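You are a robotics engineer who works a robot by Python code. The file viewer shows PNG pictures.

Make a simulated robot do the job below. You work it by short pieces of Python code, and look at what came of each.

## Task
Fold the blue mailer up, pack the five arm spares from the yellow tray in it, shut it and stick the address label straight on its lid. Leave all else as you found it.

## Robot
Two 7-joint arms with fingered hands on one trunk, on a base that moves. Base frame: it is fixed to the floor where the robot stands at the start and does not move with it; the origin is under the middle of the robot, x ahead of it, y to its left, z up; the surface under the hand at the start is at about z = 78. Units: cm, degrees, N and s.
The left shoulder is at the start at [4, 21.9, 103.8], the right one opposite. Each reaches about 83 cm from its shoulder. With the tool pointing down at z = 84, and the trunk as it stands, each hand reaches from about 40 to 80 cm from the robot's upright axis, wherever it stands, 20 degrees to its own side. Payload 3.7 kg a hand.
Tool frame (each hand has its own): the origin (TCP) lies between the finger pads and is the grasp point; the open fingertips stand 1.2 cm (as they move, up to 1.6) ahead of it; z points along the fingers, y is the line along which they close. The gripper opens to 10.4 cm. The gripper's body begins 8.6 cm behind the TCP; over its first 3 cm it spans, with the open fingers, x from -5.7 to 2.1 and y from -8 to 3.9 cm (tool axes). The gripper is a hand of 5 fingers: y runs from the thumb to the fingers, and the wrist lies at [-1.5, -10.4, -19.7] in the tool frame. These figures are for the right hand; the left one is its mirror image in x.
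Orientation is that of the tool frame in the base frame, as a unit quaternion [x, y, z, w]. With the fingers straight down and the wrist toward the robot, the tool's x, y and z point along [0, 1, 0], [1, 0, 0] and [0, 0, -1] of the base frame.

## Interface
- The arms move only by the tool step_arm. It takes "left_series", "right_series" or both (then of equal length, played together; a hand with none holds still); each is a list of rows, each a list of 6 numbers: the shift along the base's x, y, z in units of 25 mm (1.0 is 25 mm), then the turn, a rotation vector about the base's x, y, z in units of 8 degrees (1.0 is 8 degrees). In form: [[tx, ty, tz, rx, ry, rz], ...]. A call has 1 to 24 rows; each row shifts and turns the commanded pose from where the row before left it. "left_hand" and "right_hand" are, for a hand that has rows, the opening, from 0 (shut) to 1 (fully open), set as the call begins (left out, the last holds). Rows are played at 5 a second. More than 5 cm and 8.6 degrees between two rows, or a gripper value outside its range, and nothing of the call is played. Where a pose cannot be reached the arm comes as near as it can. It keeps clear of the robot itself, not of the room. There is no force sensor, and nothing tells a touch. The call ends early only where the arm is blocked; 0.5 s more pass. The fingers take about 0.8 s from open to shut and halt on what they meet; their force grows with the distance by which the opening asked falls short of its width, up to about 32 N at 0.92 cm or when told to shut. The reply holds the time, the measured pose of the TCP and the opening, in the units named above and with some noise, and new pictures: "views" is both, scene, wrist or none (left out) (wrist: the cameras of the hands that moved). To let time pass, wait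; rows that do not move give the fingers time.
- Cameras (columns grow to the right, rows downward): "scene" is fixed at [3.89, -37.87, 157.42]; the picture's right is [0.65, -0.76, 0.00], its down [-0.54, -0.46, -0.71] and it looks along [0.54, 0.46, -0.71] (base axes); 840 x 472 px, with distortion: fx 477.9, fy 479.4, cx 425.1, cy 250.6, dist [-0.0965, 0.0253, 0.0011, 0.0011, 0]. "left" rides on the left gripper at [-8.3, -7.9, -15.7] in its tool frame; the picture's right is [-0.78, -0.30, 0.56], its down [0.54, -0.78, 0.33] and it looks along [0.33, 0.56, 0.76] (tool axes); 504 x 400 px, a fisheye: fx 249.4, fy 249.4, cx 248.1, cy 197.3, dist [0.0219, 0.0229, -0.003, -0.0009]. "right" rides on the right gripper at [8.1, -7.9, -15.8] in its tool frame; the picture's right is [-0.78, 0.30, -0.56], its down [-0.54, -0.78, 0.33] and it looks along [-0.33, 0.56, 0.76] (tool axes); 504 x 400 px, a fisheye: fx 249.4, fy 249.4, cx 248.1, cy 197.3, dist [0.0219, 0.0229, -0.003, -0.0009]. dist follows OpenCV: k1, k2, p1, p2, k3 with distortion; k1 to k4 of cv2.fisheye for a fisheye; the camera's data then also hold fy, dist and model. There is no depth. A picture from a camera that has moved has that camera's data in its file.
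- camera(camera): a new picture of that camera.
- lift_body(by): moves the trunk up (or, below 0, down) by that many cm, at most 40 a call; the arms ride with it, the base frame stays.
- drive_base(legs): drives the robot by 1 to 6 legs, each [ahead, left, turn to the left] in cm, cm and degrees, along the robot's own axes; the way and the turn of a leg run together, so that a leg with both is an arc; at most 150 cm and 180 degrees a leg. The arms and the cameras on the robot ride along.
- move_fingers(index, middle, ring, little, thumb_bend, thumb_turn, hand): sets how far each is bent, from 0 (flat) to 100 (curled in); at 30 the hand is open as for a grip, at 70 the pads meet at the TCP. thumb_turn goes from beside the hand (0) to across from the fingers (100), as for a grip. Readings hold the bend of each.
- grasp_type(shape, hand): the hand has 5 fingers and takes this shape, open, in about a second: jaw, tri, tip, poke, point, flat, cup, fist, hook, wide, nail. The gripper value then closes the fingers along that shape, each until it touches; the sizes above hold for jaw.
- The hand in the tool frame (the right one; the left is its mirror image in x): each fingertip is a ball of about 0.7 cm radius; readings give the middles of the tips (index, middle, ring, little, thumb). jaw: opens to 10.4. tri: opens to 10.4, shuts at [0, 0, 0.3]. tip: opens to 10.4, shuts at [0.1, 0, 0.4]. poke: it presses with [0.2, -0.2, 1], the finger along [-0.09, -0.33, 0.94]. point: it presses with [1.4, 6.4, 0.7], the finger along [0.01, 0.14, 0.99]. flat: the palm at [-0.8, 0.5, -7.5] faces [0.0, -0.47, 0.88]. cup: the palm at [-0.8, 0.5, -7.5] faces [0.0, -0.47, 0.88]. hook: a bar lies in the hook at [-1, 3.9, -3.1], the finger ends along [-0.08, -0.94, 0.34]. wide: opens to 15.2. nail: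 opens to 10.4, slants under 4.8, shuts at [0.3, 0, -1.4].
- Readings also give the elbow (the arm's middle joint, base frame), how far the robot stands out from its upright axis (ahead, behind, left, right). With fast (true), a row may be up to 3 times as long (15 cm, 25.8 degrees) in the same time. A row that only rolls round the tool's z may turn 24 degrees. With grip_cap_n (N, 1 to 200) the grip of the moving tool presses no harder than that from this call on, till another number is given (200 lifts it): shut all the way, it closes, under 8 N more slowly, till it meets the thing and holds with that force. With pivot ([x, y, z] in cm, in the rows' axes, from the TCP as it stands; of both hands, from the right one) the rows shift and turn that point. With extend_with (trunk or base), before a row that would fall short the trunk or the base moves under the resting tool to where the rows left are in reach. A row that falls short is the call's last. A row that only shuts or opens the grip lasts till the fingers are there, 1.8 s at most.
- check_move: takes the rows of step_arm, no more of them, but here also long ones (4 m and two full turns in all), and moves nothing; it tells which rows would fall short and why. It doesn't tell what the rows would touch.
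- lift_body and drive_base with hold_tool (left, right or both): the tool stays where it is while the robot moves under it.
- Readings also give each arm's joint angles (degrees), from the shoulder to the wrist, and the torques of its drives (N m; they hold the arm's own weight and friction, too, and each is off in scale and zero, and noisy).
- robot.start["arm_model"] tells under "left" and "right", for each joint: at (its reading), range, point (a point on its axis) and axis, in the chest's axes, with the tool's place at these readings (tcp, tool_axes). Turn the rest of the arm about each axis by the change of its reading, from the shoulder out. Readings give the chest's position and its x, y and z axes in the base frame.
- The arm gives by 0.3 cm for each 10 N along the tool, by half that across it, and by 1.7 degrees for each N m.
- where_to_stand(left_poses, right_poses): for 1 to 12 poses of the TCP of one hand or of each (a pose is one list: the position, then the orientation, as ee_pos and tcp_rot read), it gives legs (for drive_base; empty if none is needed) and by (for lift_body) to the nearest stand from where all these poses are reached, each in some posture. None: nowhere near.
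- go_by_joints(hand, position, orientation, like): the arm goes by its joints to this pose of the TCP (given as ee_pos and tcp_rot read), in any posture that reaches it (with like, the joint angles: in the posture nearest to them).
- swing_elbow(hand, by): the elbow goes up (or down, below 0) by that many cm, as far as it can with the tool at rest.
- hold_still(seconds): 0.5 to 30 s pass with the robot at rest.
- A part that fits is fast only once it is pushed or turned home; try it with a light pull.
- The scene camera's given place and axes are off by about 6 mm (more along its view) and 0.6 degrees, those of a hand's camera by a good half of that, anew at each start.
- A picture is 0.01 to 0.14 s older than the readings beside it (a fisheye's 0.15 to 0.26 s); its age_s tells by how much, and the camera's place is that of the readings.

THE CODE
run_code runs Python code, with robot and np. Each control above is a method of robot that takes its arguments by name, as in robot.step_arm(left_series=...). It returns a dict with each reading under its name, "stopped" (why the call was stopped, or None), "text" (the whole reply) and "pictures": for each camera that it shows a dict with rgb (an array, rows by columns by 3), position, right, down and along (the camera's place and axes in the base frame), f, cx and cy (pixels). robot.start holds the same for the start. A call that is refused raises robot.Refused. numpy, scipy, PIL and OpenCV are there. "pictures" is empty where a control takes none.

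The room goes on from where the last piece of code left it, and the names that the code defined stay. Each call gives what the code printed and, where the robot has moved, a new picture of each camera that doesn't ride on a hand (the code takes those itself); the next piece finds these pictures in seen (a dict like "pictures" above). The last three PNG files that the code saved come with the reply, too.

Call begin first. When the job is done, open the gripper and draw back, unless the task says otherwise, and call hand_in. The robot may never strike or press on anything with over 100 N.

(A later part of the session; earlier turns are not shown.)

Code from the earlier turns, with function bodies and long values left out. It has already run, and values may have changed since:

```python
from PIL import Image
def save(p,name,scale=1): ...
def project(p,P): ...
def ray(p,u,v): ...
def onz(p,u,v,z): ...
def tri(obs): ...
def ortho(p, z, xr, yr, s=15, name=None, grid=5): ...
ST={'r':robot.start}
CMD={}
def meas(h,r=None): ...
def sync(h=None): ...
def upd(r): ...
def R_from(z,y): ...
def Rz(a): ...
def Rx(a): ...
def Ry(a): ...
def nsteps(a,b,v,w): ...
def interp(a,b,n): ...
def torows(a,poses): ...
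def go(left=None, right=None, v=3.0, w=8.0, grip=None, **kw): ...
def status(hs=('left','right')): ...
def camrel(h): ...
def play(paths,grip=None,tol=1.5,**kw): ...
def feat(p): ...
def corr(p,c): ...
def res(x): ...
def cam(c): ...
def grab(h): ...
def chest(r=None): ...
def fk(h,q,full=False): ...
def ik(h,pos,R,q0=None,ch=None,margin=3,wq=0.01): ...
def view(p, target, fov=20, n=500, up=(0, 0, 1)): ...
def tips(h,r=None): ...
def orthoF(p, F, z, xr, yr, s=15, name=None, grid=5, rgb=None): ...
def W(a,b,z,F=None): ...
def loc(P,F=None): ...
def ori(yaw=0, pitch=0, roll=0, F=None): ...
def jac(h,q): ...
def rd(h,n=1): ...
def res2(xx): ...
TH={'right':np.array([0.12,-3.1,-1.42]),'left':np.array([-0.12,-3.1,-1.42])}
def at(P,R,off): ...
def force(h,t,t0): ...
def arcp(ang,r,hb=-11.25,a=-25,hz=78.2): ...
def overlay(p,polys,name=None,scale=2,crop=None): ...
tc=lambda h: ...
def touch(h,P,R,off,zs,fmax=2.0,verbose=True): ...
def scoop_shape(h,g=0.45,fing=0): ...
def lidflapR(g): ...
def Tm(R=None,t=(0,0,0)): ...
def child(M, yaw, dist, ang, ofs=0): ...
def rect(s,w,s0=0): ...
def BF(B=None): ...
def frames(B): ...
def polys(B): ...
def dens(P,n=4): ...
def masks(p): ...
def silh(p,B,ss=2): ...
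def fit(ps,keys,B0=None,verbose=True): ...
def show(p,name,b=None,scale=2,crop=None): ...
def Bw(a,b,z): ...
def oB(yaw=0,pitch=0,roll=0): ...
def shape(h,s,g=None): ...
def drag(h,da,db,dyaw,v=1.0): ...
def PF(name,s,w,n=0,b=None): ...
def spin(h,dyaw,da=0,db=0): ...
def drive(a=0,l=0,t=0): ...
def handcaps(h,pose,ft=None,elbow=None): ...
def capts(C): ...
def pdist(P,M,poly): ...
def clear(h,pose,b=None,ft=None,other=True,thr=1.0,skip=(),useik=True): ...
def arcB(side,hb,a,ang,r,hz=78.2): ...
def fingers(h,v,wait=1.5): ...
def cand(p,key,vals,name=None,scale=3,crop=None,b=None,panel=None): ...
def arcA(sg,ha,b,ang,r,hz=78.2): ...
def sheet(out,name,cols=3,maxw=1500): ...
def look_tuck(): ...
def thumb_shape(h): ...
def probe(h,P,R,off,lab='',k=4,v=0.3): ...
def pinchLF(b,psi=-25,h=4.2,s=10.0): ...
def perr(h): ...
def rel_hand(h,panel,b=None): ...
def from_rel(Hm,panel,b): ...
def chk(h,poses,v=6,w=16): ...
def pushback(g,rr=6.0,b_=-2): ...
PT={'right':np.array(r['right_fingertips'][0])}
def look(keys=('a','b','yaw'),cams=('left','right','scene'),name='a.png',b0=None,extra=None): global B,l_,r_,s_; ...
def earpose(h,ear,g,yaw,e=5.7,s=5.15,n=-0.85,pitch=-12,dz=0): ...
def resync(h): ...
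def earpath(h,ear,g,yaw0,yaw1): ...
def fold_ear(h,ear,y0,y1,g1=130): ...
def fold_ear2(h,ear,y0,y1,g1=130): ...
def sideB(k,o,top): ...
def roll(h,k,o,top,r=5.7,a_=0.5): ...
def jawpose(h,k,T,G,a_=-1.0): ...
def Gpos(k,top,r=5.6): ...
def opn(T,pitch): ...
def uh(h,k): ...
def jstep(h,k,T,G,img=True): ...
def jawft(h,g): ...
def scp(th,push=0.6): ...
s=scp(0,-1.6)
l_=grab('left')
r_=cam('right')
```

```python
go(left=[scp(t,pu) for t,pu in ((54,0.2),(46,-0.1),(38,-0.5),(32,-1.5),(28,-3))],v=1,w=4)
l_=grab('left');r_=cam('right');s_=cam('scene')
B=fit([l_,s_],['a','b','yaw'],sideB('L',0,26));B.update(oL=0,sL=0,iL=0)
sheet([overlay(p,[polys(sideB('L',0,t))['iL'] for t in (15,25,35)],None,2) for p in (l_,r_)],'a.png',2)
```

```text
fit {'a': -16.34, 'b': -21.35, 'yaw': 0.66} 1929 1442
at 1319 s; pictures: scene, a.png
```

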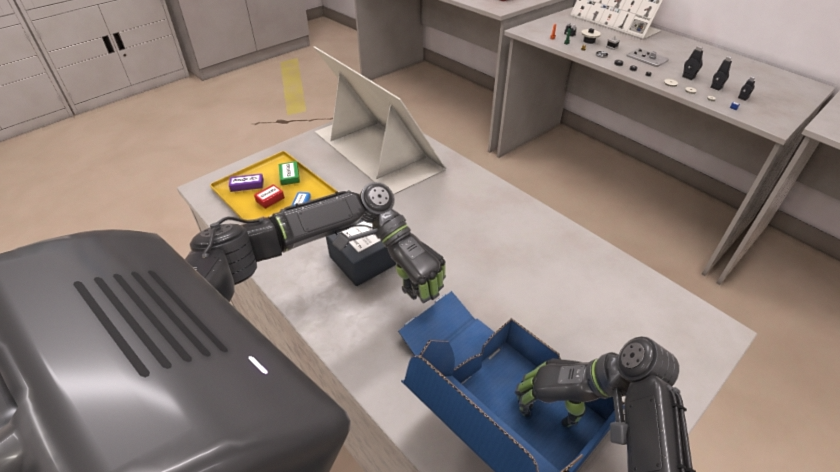

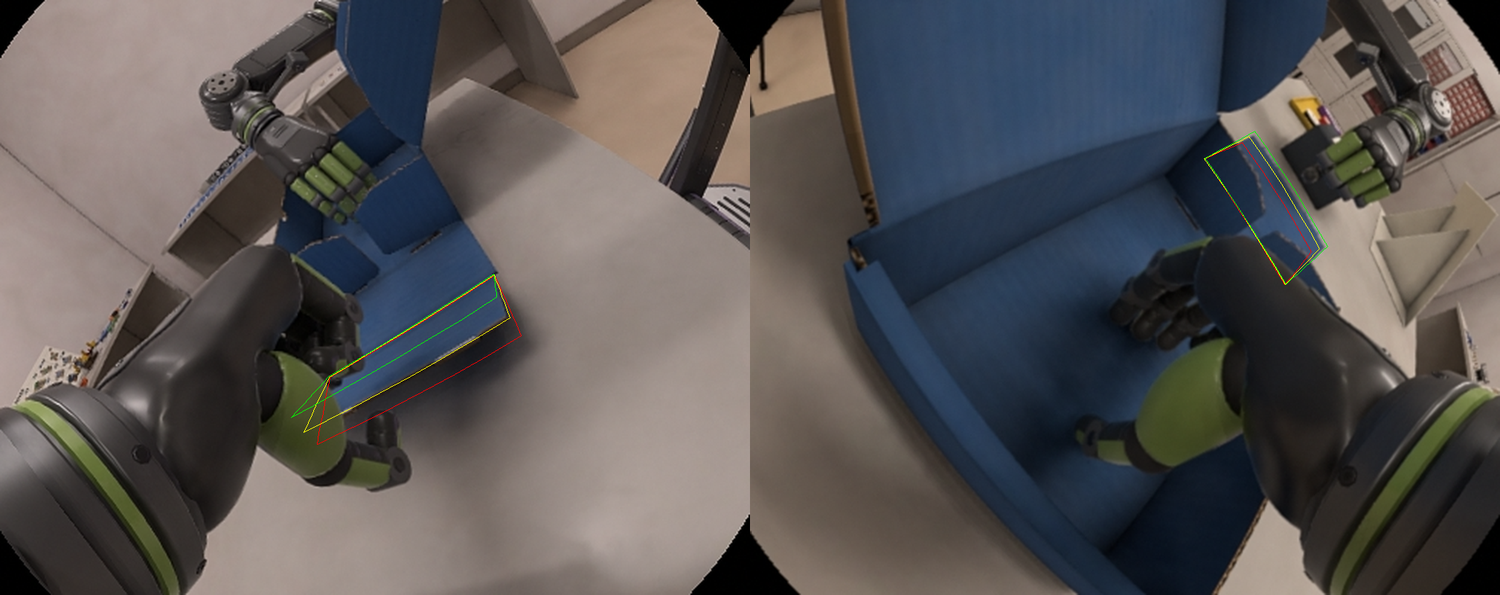

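```python
SEQL=[(0,26),(10,27),(20,28),(32,29),(45,30),(58,32),(70,34),(80,36),(90,38),(90,52),(90,66),(90,80),(90,94),(90,108),(90,120),(90,132)]
for o,t in SEQL:
    print(o,t,clear('left',roll('left','L',o,t),sideB('L',o,t),thr=0.8,skip=('iL',)), [x for x in clear('left',roll('left','L',o,t),sideB('L',o,t),thr=0.0,useik=False,other=False) if x[0]=='iL'])
```

```text
0 26 [] [('iL', 'tt', -0.1)]
10 27 [] [('iL', 'tt', -0.0)]
20 28 [] [('iL', 'tt', -0.0)]
32 29 [] [('iL', 'tt', -0.0)]
45 30 [] [('iL', 'tt', -0.0)]
58 32 [] [('iL', 'tt', -0.0)]
70 34 [] []
80 36 [] []
90 38 [] []
90 52 [('OTHER', 'f1', 'palm', 2.1)] []
90 66 [('OTHER', 'f1', 'palm', 0.2)] []
90 80 [('OTHER', 'f1', 'palm', -1.6)] []
90 94 [('OTHER', 'f1', 'palm', -2.7)] []
90 108 [('OTHER', 'f1', 'palm', -3.2)] []
90 120 [('OTHER', 'palm', 'palm', -3.3)] [('iL', 'th', -0.3)]
90 132 [('OTHER', 'palm', 'palm', -4.4)] [('iL', 'th', -0.7)]
at 1319 s; pictures: none, as the robot has not moved
```

```python
s=roll('left','L',0,20);s0=roll('left','L',0,13,r=9.5)
print(loc(s0[0]+s0[1].apply(TH['left']),BF()),loc(s[0]+s[1].apply(TH['left']),BF()),clear('left',s0),clear('left',s,sideB('L',0,26),thr=0.5))
go(left=[s0,s],v=1)
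go(left=[roll('left','L',o,t) for o,t in SEQL[:5]],v=0.8,w=4)
print(perr('left'),perr('right'))
l_=grab('left');r_=cam('right')
sheet([show(l_,None,sideB('L',45,30)),show(r_,None,sideB('L',45,30))],'a.png',2)
```

```text
[ 0.5  29.84 79.59] [ 0.5  26.04 79.48] [] [('iL', 'th', 0.3)]
[-0.02 -0.07 -0.19] [-0.16  0.21  1.41]
at 1328 s; pictures: scene, a.png
```

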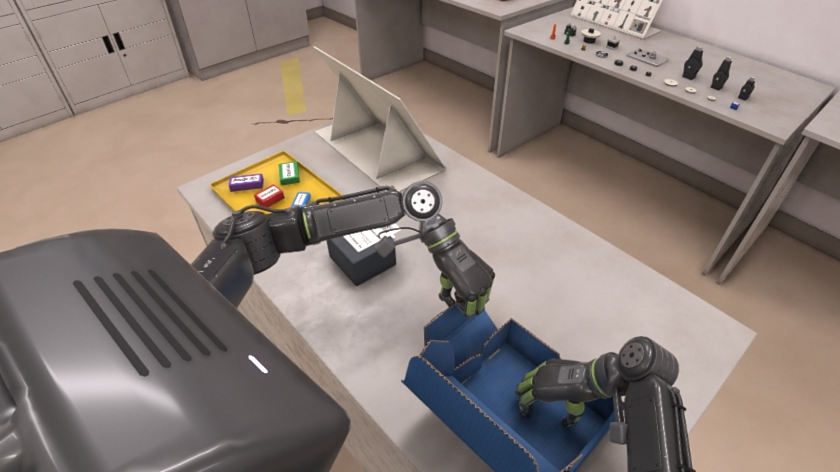

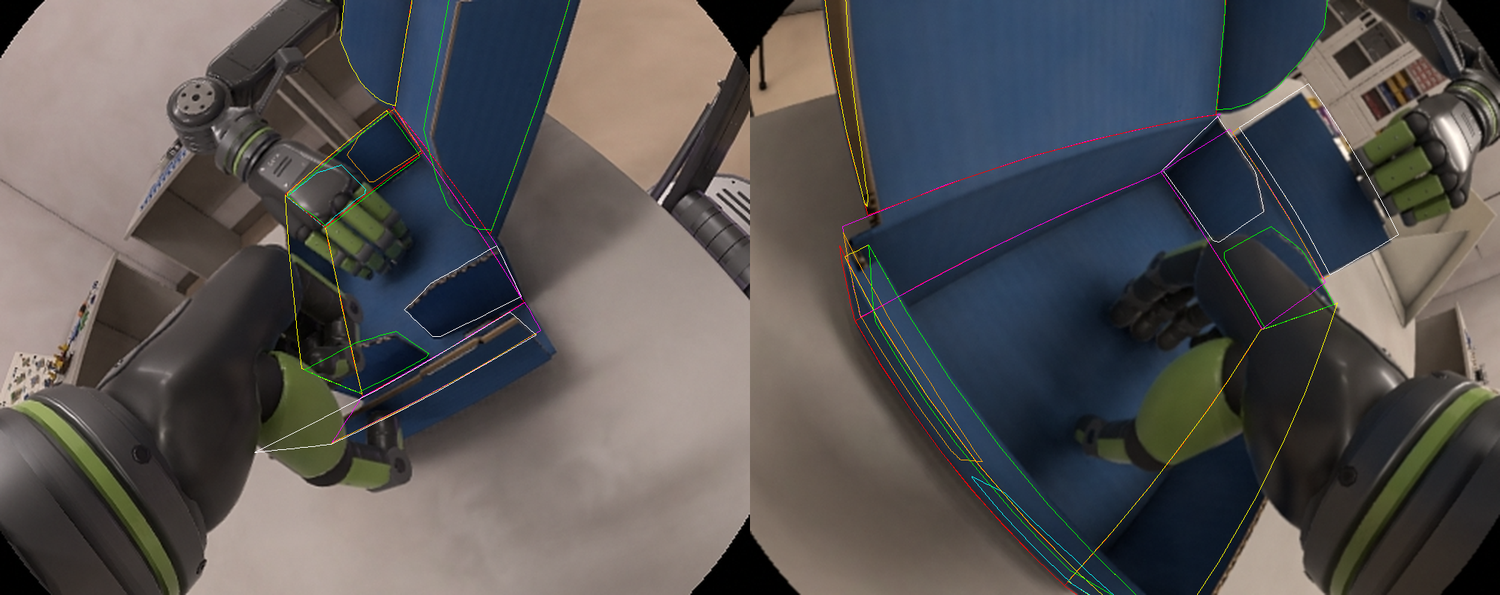

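```python
go(left=[roll('left','L',o,t,r=5.5) for o,t in ((48,42),(58,45),(70,48),(80,50),(90,53))],v=0.8,w=4)
print(perr('left'),perr('right'))
l_=grab('left');r_=cam('right')
sheet([show(l_,None,sideB('L',90,53)),show(r_,None,sideB('L',90,53))],'a.png',2)
```

```text
[ 0.09  0.08 -0.1 ] [-0.13  0.19  1.44]
at 1334 s; pictures: scene, a.png
```

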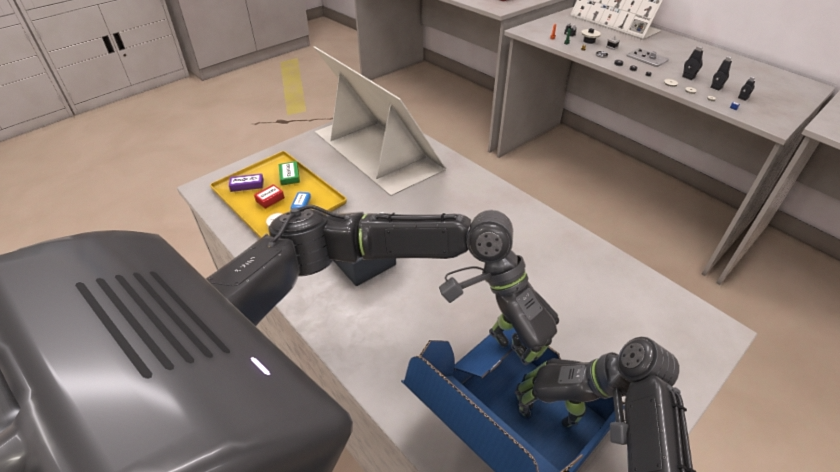

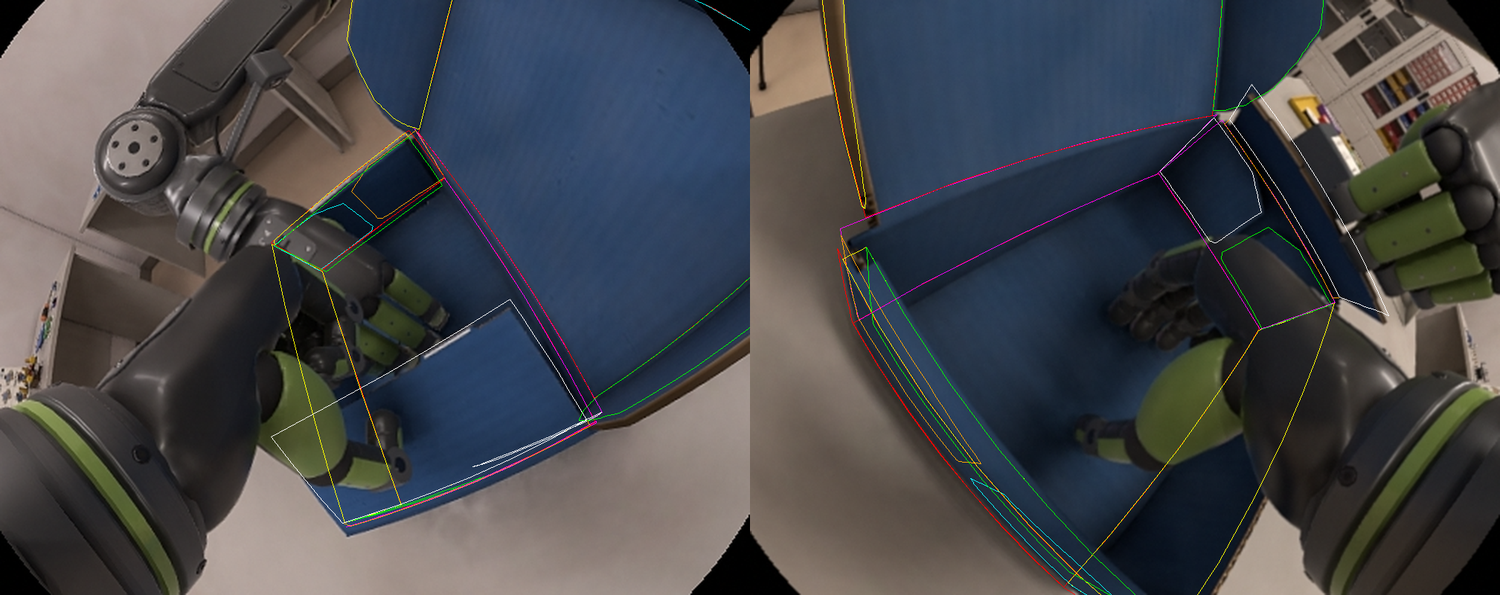

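```python
for b_,pit,g in ((-11,-6,0.75),(-12,-4,0.75),(-12.5,-4,0.7)):
    fo=np.array([-0.25,0.75+5.2*g,0.38])
    hp=at(Bw(-1,b_+fo[1],79.05),oB(90,pit),fo)
    print(b_,pit,g,clear('right',hp,ft=jawft('right',g),other=False,skip=('base',),thr=1.3))
    print('   ',[(t,[x for x in clear('left',roll('left','L',90,t),sideB('L',90,t),other=hp,useik=False) if x[0]!='iL']) for t in (94,108,120,132)])
```

```text
-11 -6 0.75 [('oR', 'th', 1.1), ('sR', 'th', 1.1)]
    [(94, []), (108, []), (120, [('OTHER', 'palm', 'palm', 2.7)]), (132, [('OTHER', 'palm', 'f3', 2.6)])]
-12 -4 0.75 [('sR', 'palm', 1.2), ('iR', 'palm', 1.2)]
    [(94, []), (108, []), (120, []), (132, [])]
-12.5 -4 0.7 [('oR', 'palm', 1.3), ('sR', 'palm', 0.9), ('iR', 'palm', 0.9)]
    [(94, []), (108, []), (120, []), (132, [])]
at 1334 s; pictures: none, as the robot has not moved
```

```python
go(left=[roll('left','L',o,t,r=5.5) for o,t in ((80,46),(68,38),(56,28),(50,20))],v=1.2,w=5)
pr,Rr=CMD['right']
fo=np.array([-0.25,0.75+5.2*0.75,0.38])
def holdW(z): return at(Bw(-1,-11.6+fo[1],z),oB(90,-5),fo)
path=[(pr+[0,0,2],Rr),(Bw(0.7,-4,90),oB(115)),(Bw(1.5,-11,90),oB(105)),holdW(89.5),holdW(80)]
print([clear('right',q,sideB('L',58,25),ft=jawft('right',0.6),thr=0.8,skip=('base',)) for q in interp(path[1],path[2],3)+interp(path[2],path[3],3)+interp(path[3],path[4],3)])
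go(right=path[0],v=1);go(right=path[1:4],v=2.5);go(right=[(None,None)]*2,grip={'right':0.75})
l_=grab('left');r_=cam('right');s_=cam('scene')
Bt=fit([l_,r_,s_],['a','b','yaw','oL','sL'],sideB('L',58,25));B.update({k:Bt[k] for k in('a','b','yaw')})
sheet([show(l_,None,Bt),show(r_,None,Bt)],'a.png',2)
```

```text
[[], [], [], [], [], [], [], [], []]
fit {'a': -16.39, 'b': -21.23, 'yaw': 1.04, 'oL': 48.1, 'sL': 22.4} 4827 2524
at 1342 s; pictures: scene, a.png
```

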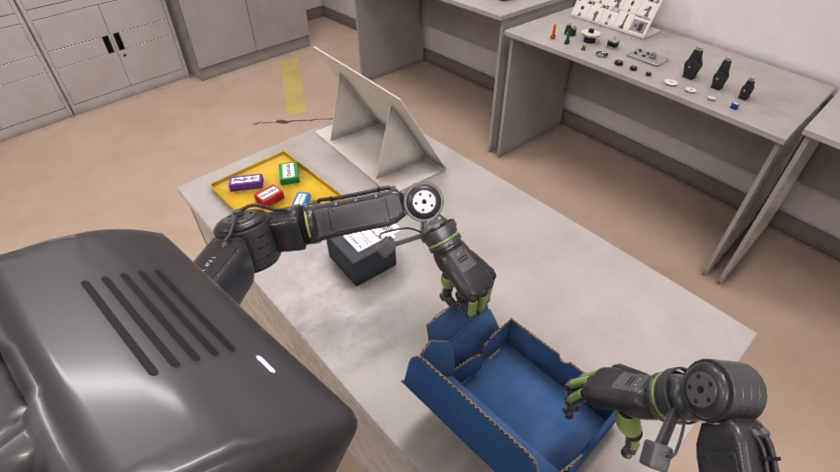

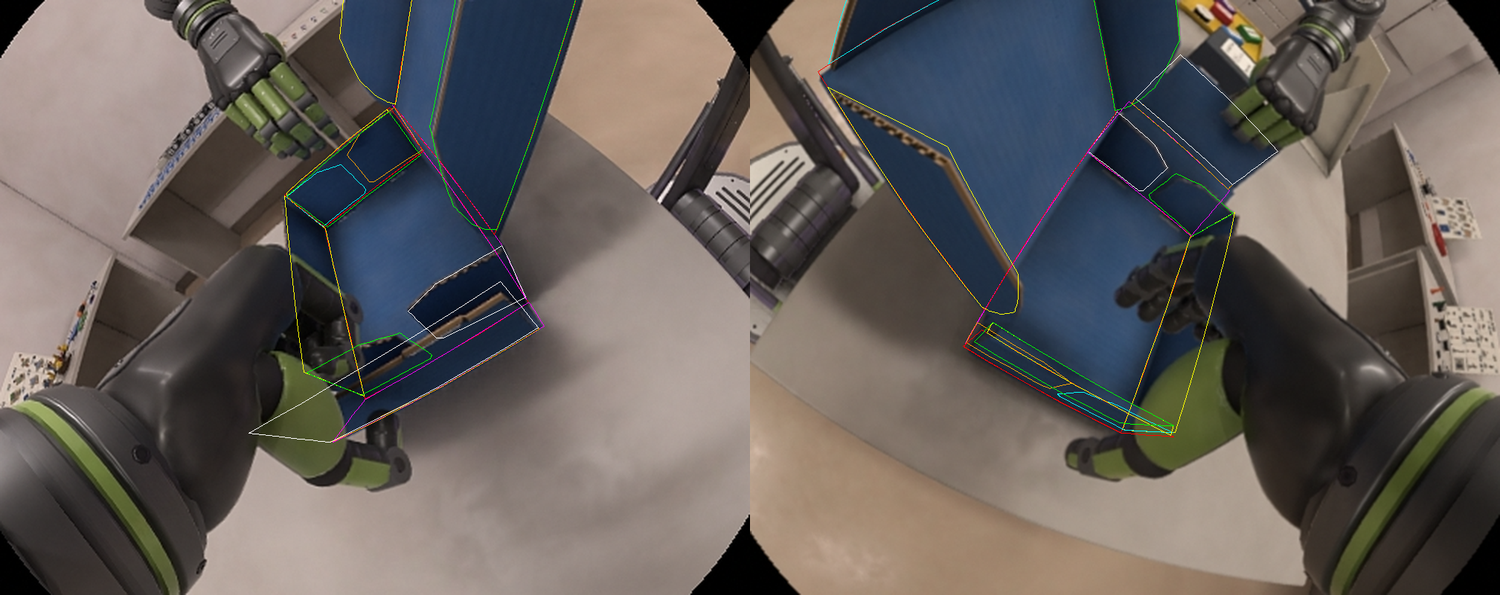

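```python
go(right=holdW(80),v=2);go(right=[holdW(77.9)]*2,v=0.6);print(perr('right'),uh('right','R')[:,1:].ravel())
go(left=[roll('left','L',o,t,r=5.5) for o,t in ((56,32),(68,42),(80,49),(90,54),(90,66),(90,80),(90,94))],v=0.9,w=4)
print(perr('left'),perr('right'))
l_=grab('left');r_=cam('right')
sheet([show(l_,None,sideB('L',90,94)),show(r_,None,sideB('L',90,94))],'a.png',2)
```

```text
[-0.22  0.11  1.02] [ 5.43  0.86  5.29  0.89  5.55  1.21  5.4   2.57 -3.87  1.56]
[ 0.15 -0.19 -0.15] [-0.16 -0.09  1.05]
at 1353 s; pictures: scene, a.png
```

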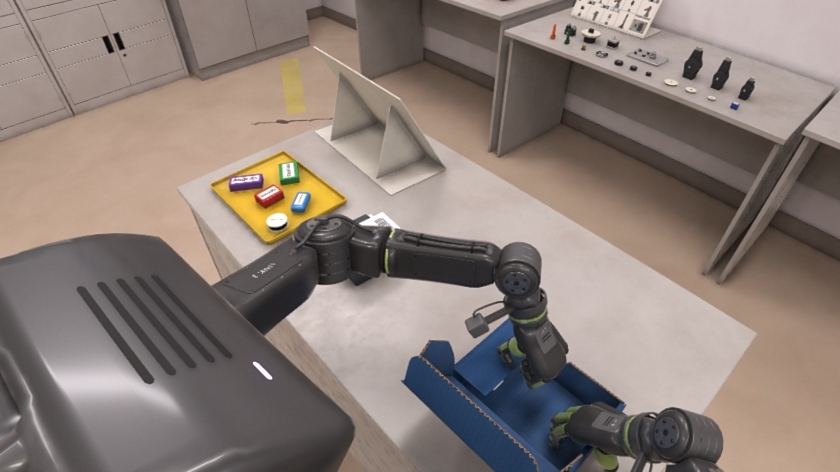

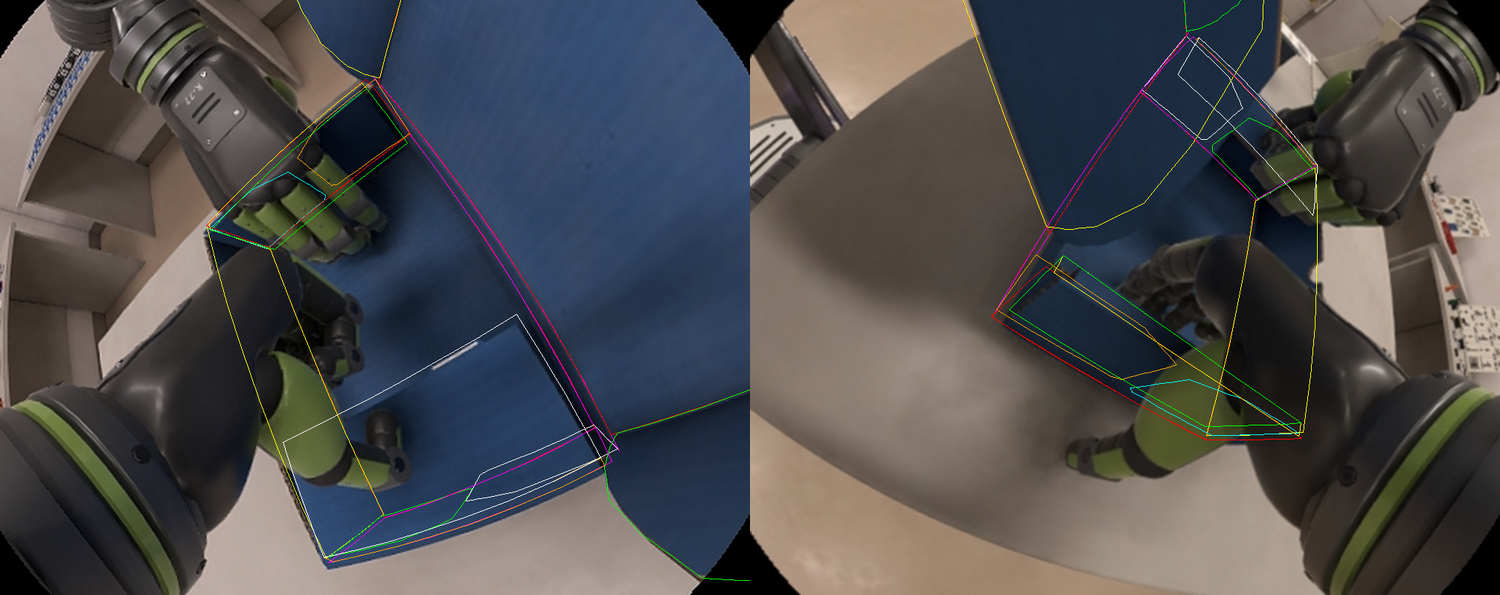

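```python
print([clear('left',roll('left','L',90,t,r=5.6),sideB('L',90,t),skip=('iL',),thr=0.8) for t in (108,120,132,138)])
go(left=[roll('left','L',90,t,r=5.6) for t in (104,114,124,132,138)],v=0.7,w=4)
print(perr('left'),perr('right'))
l_=grab('left');im=show(l_,None,sideB('L',90,138))
go(left=[roll('left','L',o,t,r=5.6) for o,t in ((90,124),(88,108),(82,95),(74,85))],v=1,w=5)
pl,Rl=CMD['left']
go(left=(pl+(Bw(0,3,5)-Bw(0,0,0)),Rl),v=1.5)
l_=grab('left');r_=cam('right');s_=cam('scene')
Bt=dict(B,oL=60,sL=44,iL=48)
sheet([im,show(l_,None,Bt)],'a.png',2)
```

```text
[[], [], [], []]
[ 0.12 -0.17 -0.13] [-0.16 -0.11  1.02]
at 1363 s; pictures: scene, a.png
```

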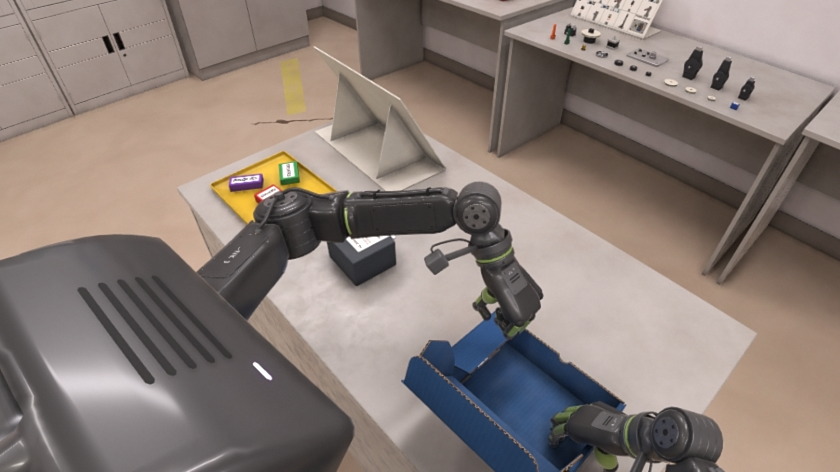

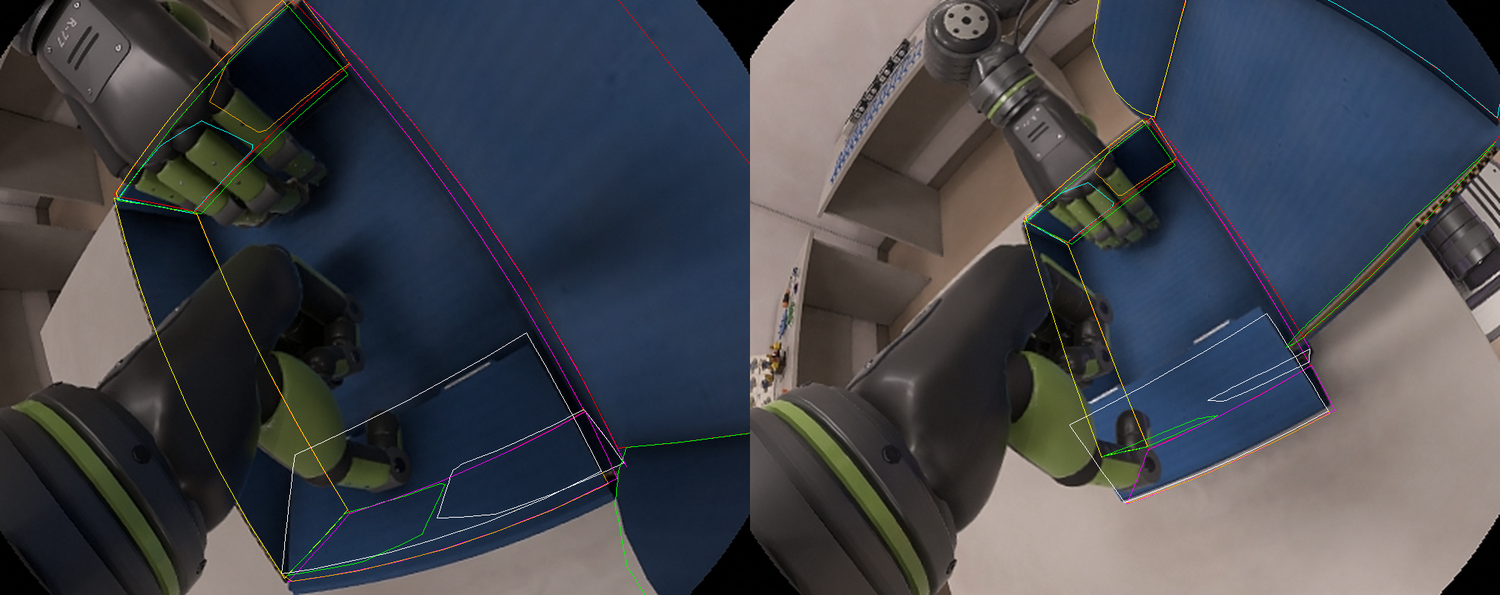

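```python
pl,Rl=CMD['left']
go(left=(pl+(Bw(0,5,3)-Bw(0,0,0)),Rl),v=2)
shape('left','jaw',1.0)
r=upd(robot.hold_still(seconds=3));print(r['left_fingertips'],r['left_bend'])
Bt=dict(B,oL=60,sL=50,iL=50)
JS=[opn((-8,10),42),opn((-5.4,5),44),opn((-3.5,5.3),42),opn((-2,5.7),37),opn((-1,5.8),32)]
for (T,G),o in zip(JS,(60,60,66,78,88)):
    ps,g=jawpose('left','L',T,G);print(T,np.round(G,1),clear('left',ps,dict(Bt,oL=o),thr=0.8))
ps,g=jawpose('left','L',*JS[0]);print([clear('left',q,Bt) for q in interp(CMD['left'],ps,4)])
```

```text
[[-0.59, 5.69, 0.25], [1.07, 5.91, 0.36], [2.75, 5.9, -0.01], [4.27, 5.36, -1.74], [0.0, -5.93, 0.19]] [31.0, 30.0, 30.0, 34.0, 30.0, 97.0]
(-8, 10) [ 0.8 17.9] []
(-5.4, 5) [ 3.1 13.2] []
(-3.5, 5.3) [ 5.3 13.2] [('oL', 'tt', 0.3), ('sL', 'tt', 0.5)]
(-2, 5.7) [ 7.4 12.8] [('oL', 'tt', 0.0), ('sL', 'tt', 0.4)]
(-1, 5.8) [ 9.  12.1] [('oL', 'tt', 0.0), ('sL', 'tt', 0.6)]
[[], [], [], []]
at 1369 s; pictures: scene
```

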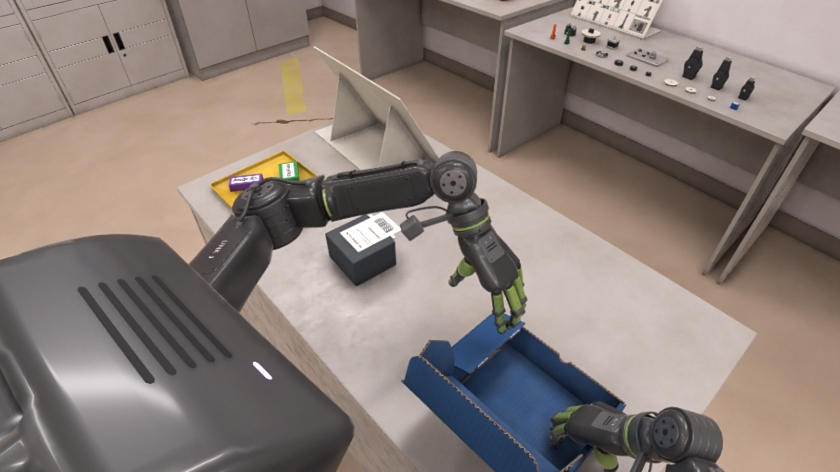

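```python
go(left=[jawpose('left','L',*j)[0] for j in JS[:2]],v=1.5,w=6)
go(left=[jawpose('left','L',*j)[0] for j in JS[2:]],v=0.7,w=3)
print(perr('left'),perr('right'),uh('left','L')[[0,1,4],1:].ravel())
ims=[]
l_=grab('left');r_=cam('right');s_=cam('scene')
Bt=sideB('L',88,100)
Bf=fit([l_,s_],['a','b','yaw'],Bt)
sheet([show(l_,None,Bt),show(r_,None,Bt)],'a.png',2)
```

```text
[ 0.23  0.06 -0.21] [-0.14 -0.08  1.02] [ 8.8  11.88  9.05 11.91 -0.96  5.88]
fit {'a': -16.39, 'b': -20.8, 'yaw': 1.79} 2939 2093
at 1377 s; pictures: scene, a.png
```

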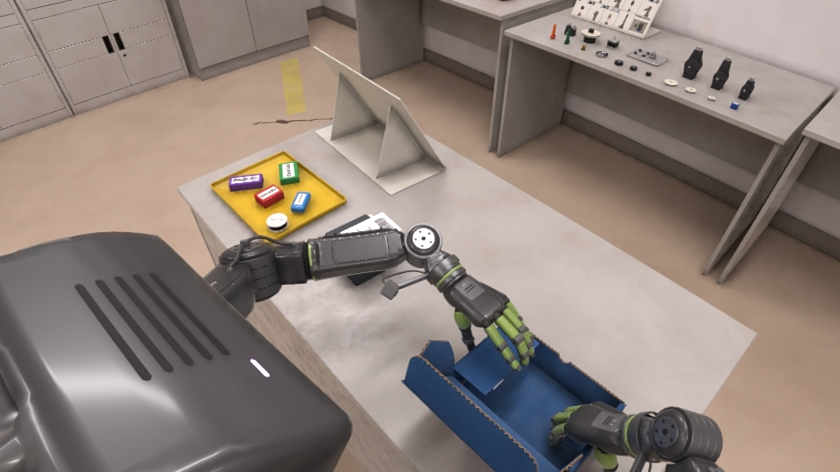

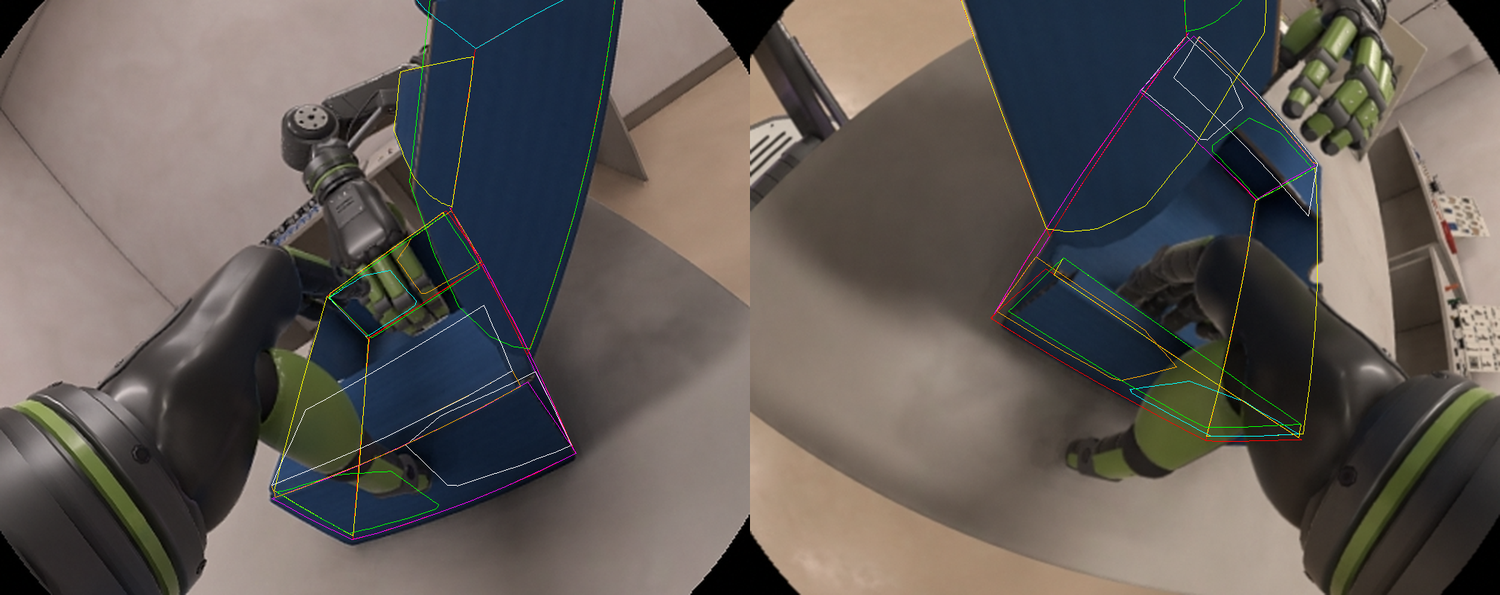

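```python
B['b']=-21.08
ims=[]
ST_=[((-0.9,5.8),(7.6,11.3),100),((-0.8,5.8),(6.3,10.4),100),((-0.7,5.8),(5.3,9.3),100),((-0.6,5.8),Gpos('L',95,4.5),95),((-0.6,5.8),Gpos('L',112,4.6),112),((-0.6,5.8),Gpos('L',124,4.6),124),((-0.6,5.2),Gpos('L',136,4.7),136),((-0.6,4.7),Gpos('L',147,4.8),147),((-0.6,4.2),Gpos('L',157,4.9),157),((-0.6,3.6),Gpos('L',166,5.0),166)]
for T,G,t in ST_:
    ps,g=jawpose('left','L',T,G);print(t,clear('left',ps,sideB('L',90,t),ft=jawft('left',g),skip=('iL','oL','sL','efL','ebL'),thr=0.8))
for i,(T,G,t) in enumerate(ST_[:7]):
    jstep('left','L',T,G,img=i in(3,5,6))
sheet(ims,'a.png',3)
```

```text
100 []
100 []
100 []
95 []
112 []
124 []
136 []
147 []
157 []
166 []
[-0.9  5.8] [ 7.6 11.3] g 8.7 8.67 err [-0.03 -0.05 -0.22] tips [ 7.67 10.98  7.61 10.99 -1.15  5.56]
[-0.8  5.8] [ 6.3 10.4] g 7.0 7.14 err [ 0.1  -0.05 -0.15] tips [ 6.33 10.18  6.37 10.27 -0.82  5.66]
[-0.7  5.8] [5.3 9.3] g 5.5 5.45 err [ 0.19 -0.13 -0.24] tips [ 5.33  8.94  5.39  8.95 -0.7   5.44]
[-0.6  5.8] [5.1 8.2] g 4.7 4.78 err [ 0.14 -0.01 -0.03] tips [ 5.05  8.16  5.11  8.18 -0.79  5.73]
[-0.6  5.8] [5.2 6.8] g 4.4 4.4 err [ 0.14 -0.09 -0.15] tips [ 5.16  6.53  5.37  6.6  -0.67  5.57]
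[-0.6  5.8] [4.9 5.8] g 4.1 4.06 err [ 0.17 -0.08 -0.02] tips [ 4.96  5.66  5.12  5.68 -0.75  5.79]
[-0.6  5.2] [4.6 4.8] g 3.7 3.54 err [ 0.18 -0.05  0.02] tips [ 4.52  4.81  4.52  4.67 -0.66  5.18]
at 1396 s; pictures: scene, a.png
```

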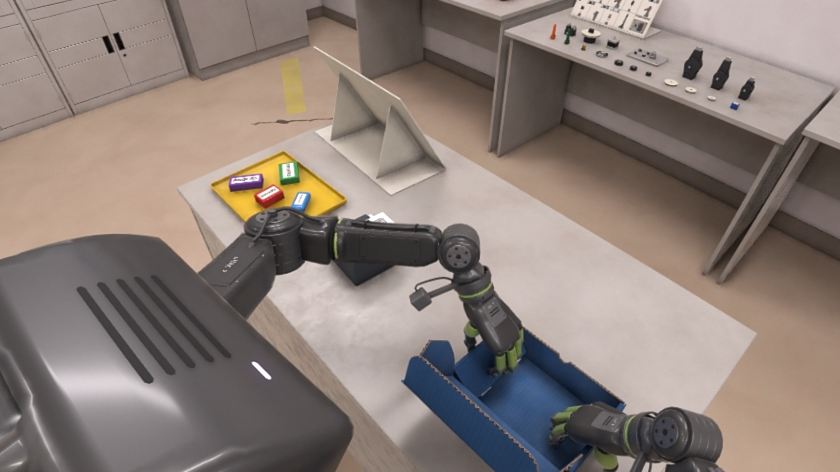

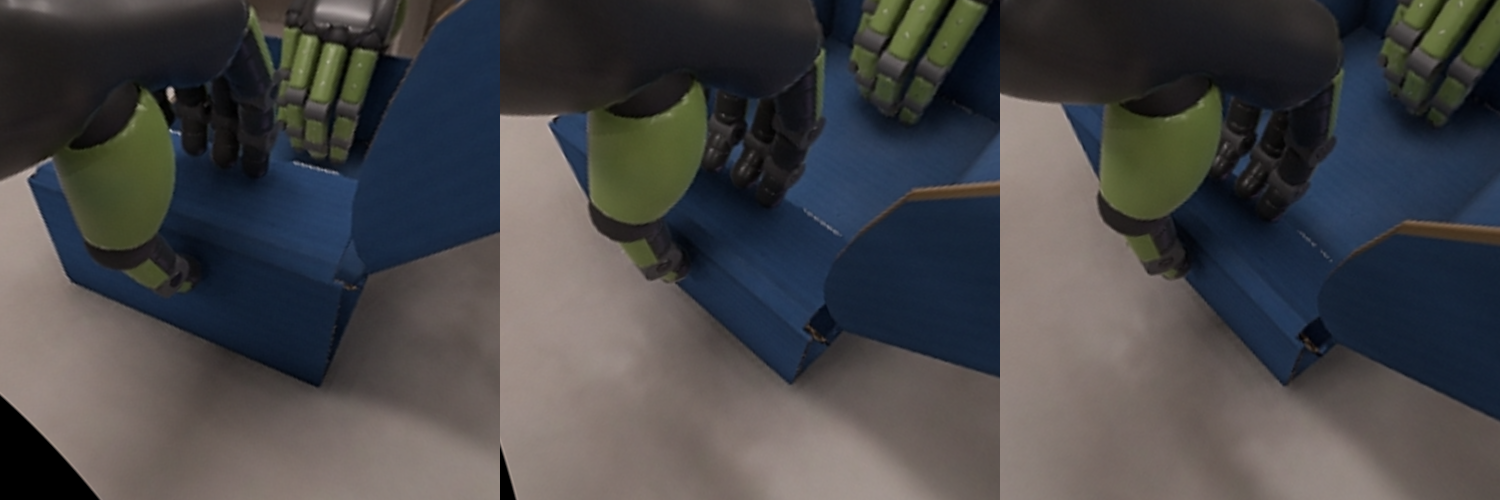

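```python
ims=[]
for i,(T,G,t) in enumerate(ST_[7:]+[((-0.6,3.0),Gpos('L',173,5.0),173)]):
    jstep('left','L',T,G,img=i in(1,3))
r_=cam('right');ims.append(view(r_,Bw(2,11.7,81),40))
sheet(ims,'a.png',3)
```

```text
[-0.6  4.7] [4.  3.9] g 3.2 3.09 err [ 0.22 -0.02 -0.03] tips [ 3.93  3.84  3.98  4.   -0.85  4.72]
[-0.6  4.2] [3.4 3.3] g 2.6 2.69 err [ 0.18  0.01 -0.04] tips [ 3.21  3.19  3.32  3.16 -0.88  4.26]
[-0.6  3.6] [2.7 2.7] g 2.0 2.1 err [ 0.19 -0.06 -0.11] tips [ 2.64  2.61  2.83  2.67 -0.54  3.53]
[-0.6  3. ] [2.2 2.5] g 1.3 1.56 err [ 0.15 -0.   -0.07] tips [ 1.76  2.42  2.02  2.47 -0.6   3.06]
at 1405 s; pictures: scene, a.png
```

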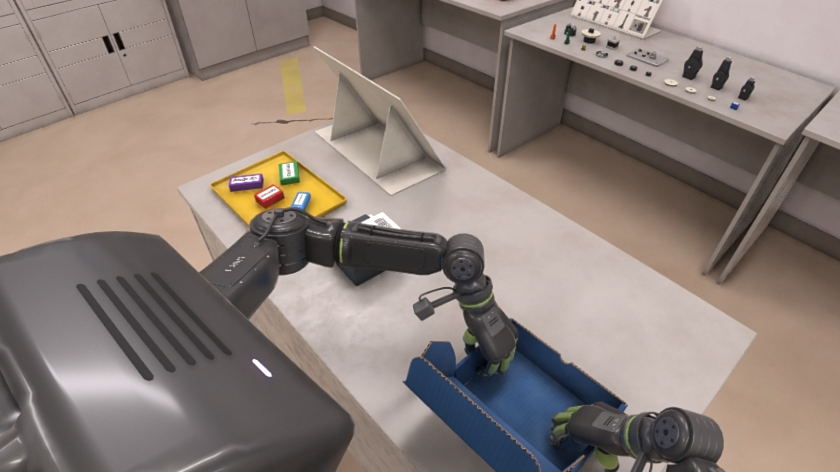

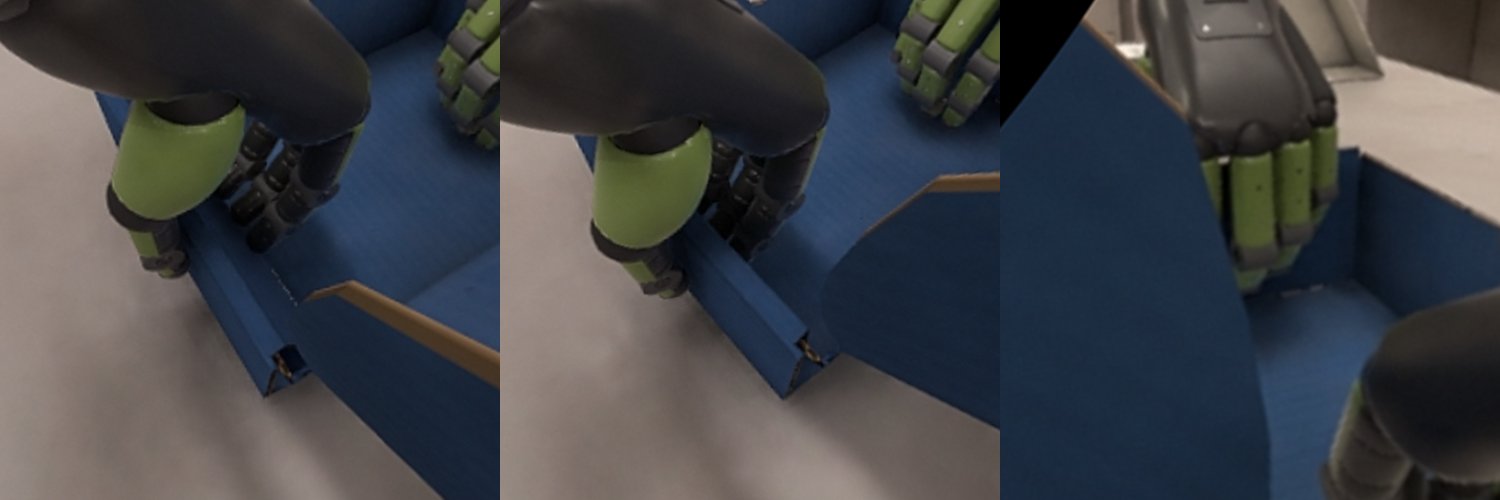

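```python
ps,g=jawpose('left','L',(-0.6,2.0),(1.57,1.7),-3.3)
print(clear('left',ps,sideB('L',90,176),skip=('iL','oL','sL','efL','ebL'),thr=0.8))
go(left=[(None,None)]*3,grip={'left':0.2})
go(left=ps,v=0.6,w=3)
go(left=[(None,None)]*4,grip={'left':0.1})
print(ST['r']['left_grip_width'],perr('left'),uh('left','L')[[0,1,4]].ravel())
B.update(oL=90,sL=90,iL=90)
go(right=holdW(80),v=1);go(right=holdW(92),v=2)
shape('right','point',0)
r=upd(robot.hold_still(seconds=3));print(r['right_fingertips'])
P=at(Bw(5.5,11.5,88.5),oB(90,0),PT['right'])
m=(P[0]+[0,0,2.5],P[1])
print([clear('right',q,thr=0.8) for q in interp(CMD['right'],m,5)],clear('right',P),clear('right',(P[0]-[0,0,2.5],P[1]),skip=('iL','oL','sL')))
```

```text
[]
1.42 [ 0.14  0.08 -0.18] [-3.68  1.49  1.66 -1.98  1.57  1.61 -3.21 -0.43  2.03]
[[1.38, 6.27, -0.1], [-0.94, -0.72, -5.81], [-2.53, -0.82, -6.3], [-3.67, -0.94, -6.62], [1.8, 3.06, -2.68]]
[[], [], [('OTHER', 't0', 'palm', 2.8)], [('OTHER', 't0', 'palm2', 1.5)], [('OTHER', 't0', 'palm2', 2.5)]] [('OTHER', 'tt', 'palm2', 2.4)] [('efL', 't0', 0.3), ('OTHER', 'tt', 'palm2', 1.9)]
at 1420 s; pictures: scene
```

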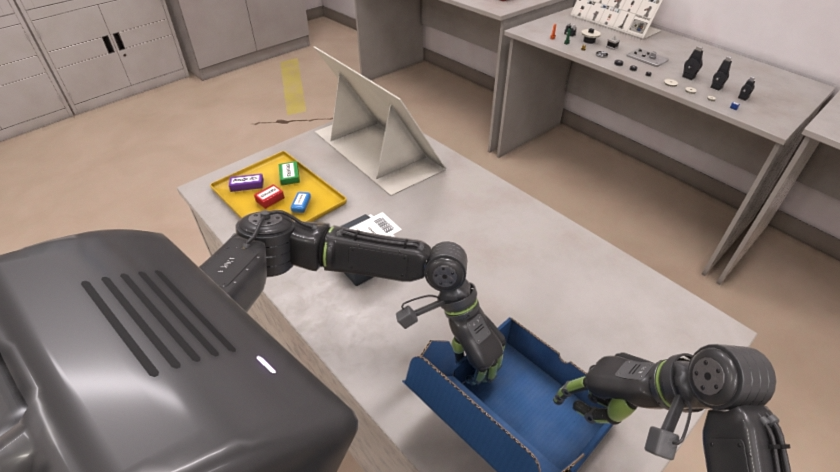

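```python
m0=at(Bw(7,0,91),oB(90,0),PT['right'])
go(right=[m0,at(Bw(6,11.5,90),oB(90,0),PT['right']),P],v=2)
look(name=None);print(uh('left','L')[[0,1,4]].ravel(),uh('right','L')[0])
sheet([show(l_,None),show(r_,None)],'a.png',2)
sheet([view(r_,Bw(4,11.7,82),28,700),view(r_,Bw(4,11.7,78.6),12,700)],'b.png',2)
```

```text
fit {'a': -16.14, 'b': -20.58, 'yaw': 2.92} 3667 3091
[-3.53  1.82  1.53 -1.94  1.97  1.48 -2.98 -0.62  1.94] [ 5.42  1.63 10.74]
at 1425 s; pictures: scene, a.png, b.png
```

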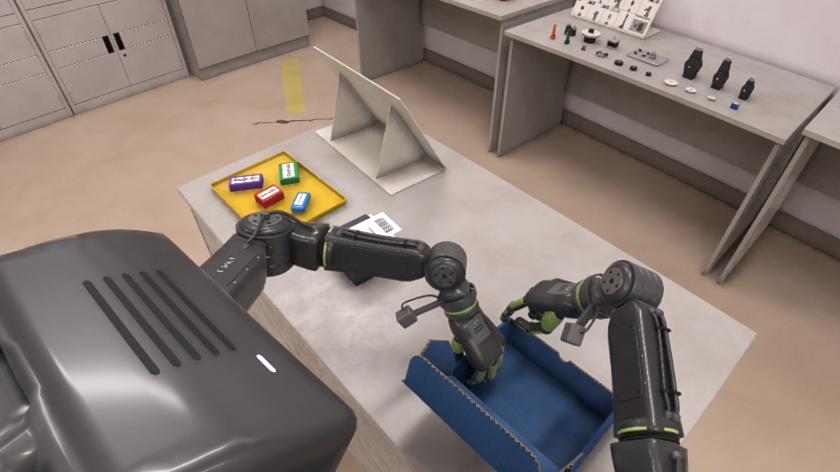

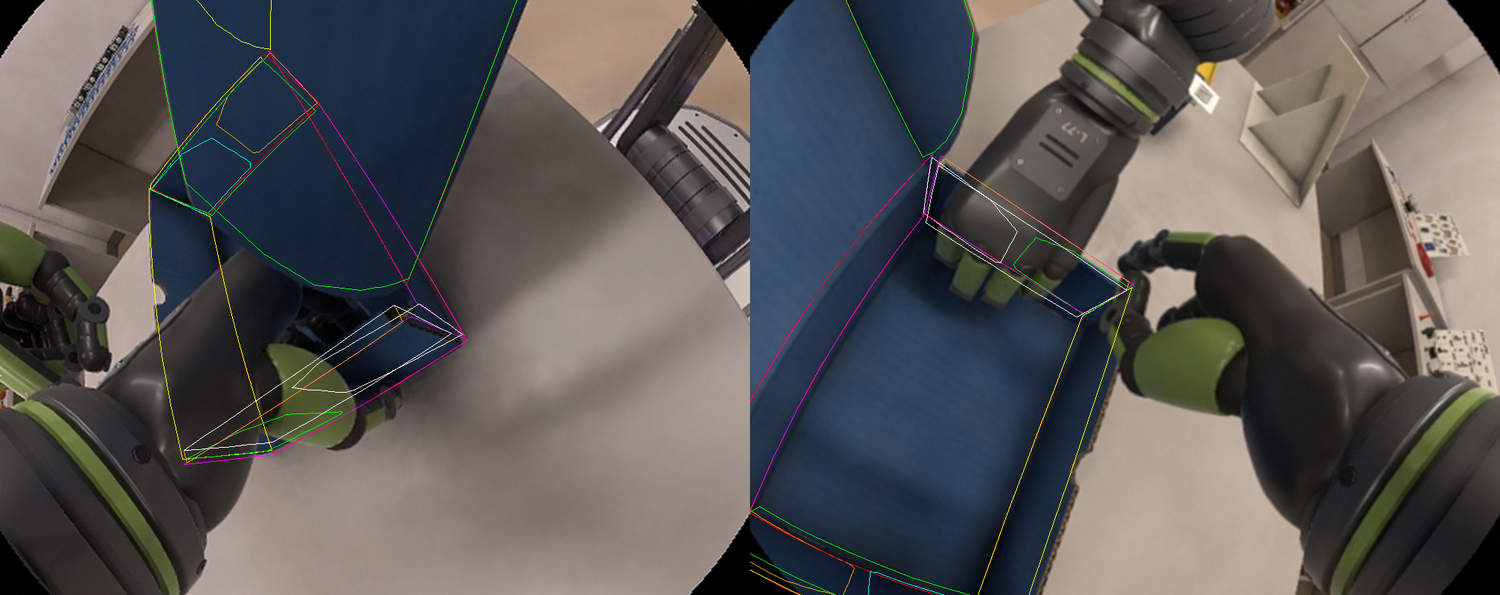

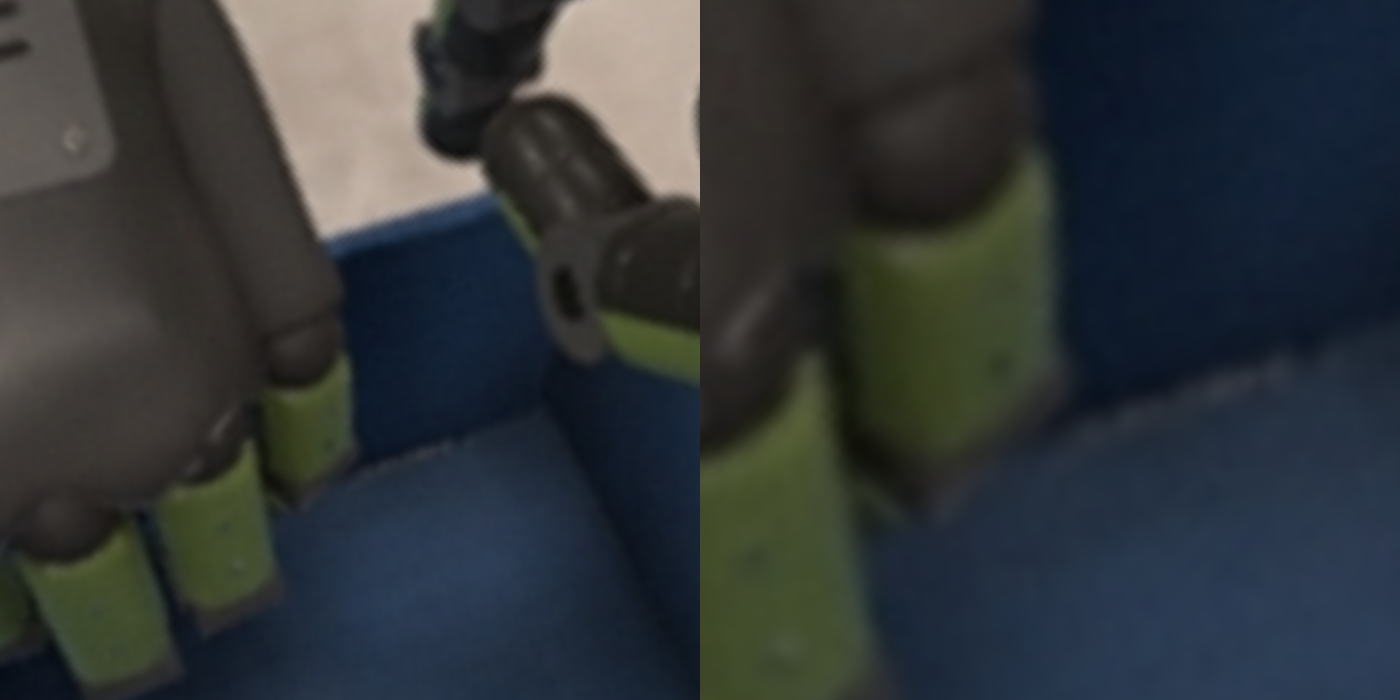

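```python
def vray(p,target,fov,n,uv,up=(0,0,1)):
    a=np.array(target,float)-p['position'];a/=np.linalg.norm(a);r=np.cross(a,up);r/=np.linalg.norm(r);d=np.cross(a,r)
    t=np.tan(np.radians(fov/2));u=(np.array(uv,float)/(n-1)*2-1)*t
    v=a+u[0]*r+u[1]*d;return v/np.linalg.norm(v)
def vz(p,target,fov,n,uv,z):
    v=vray(p,target,fov,n,uv);return p['position']+v*(z-p['position'][2])/v[2]
for uv,z in (((420,238),85.7),((420,213),85.6),((490,212),85.7),((540,405),78.3),((420,452),78.3)):
    print(loc(vz(r_,Bw(4,11.7,82),28,700,uv,z),BF()).round(2))
```

```text
[ 5.1 11.1 85.7]
[ 5.37 11.7  85.6 ]
[ 6.51 11.19 85.7 ]
[ 8.37 11.09 78.3 ]
[ 5.38 10.96 78.3 ]
at 1425 s; pictures: none, as the robot has not moved
```

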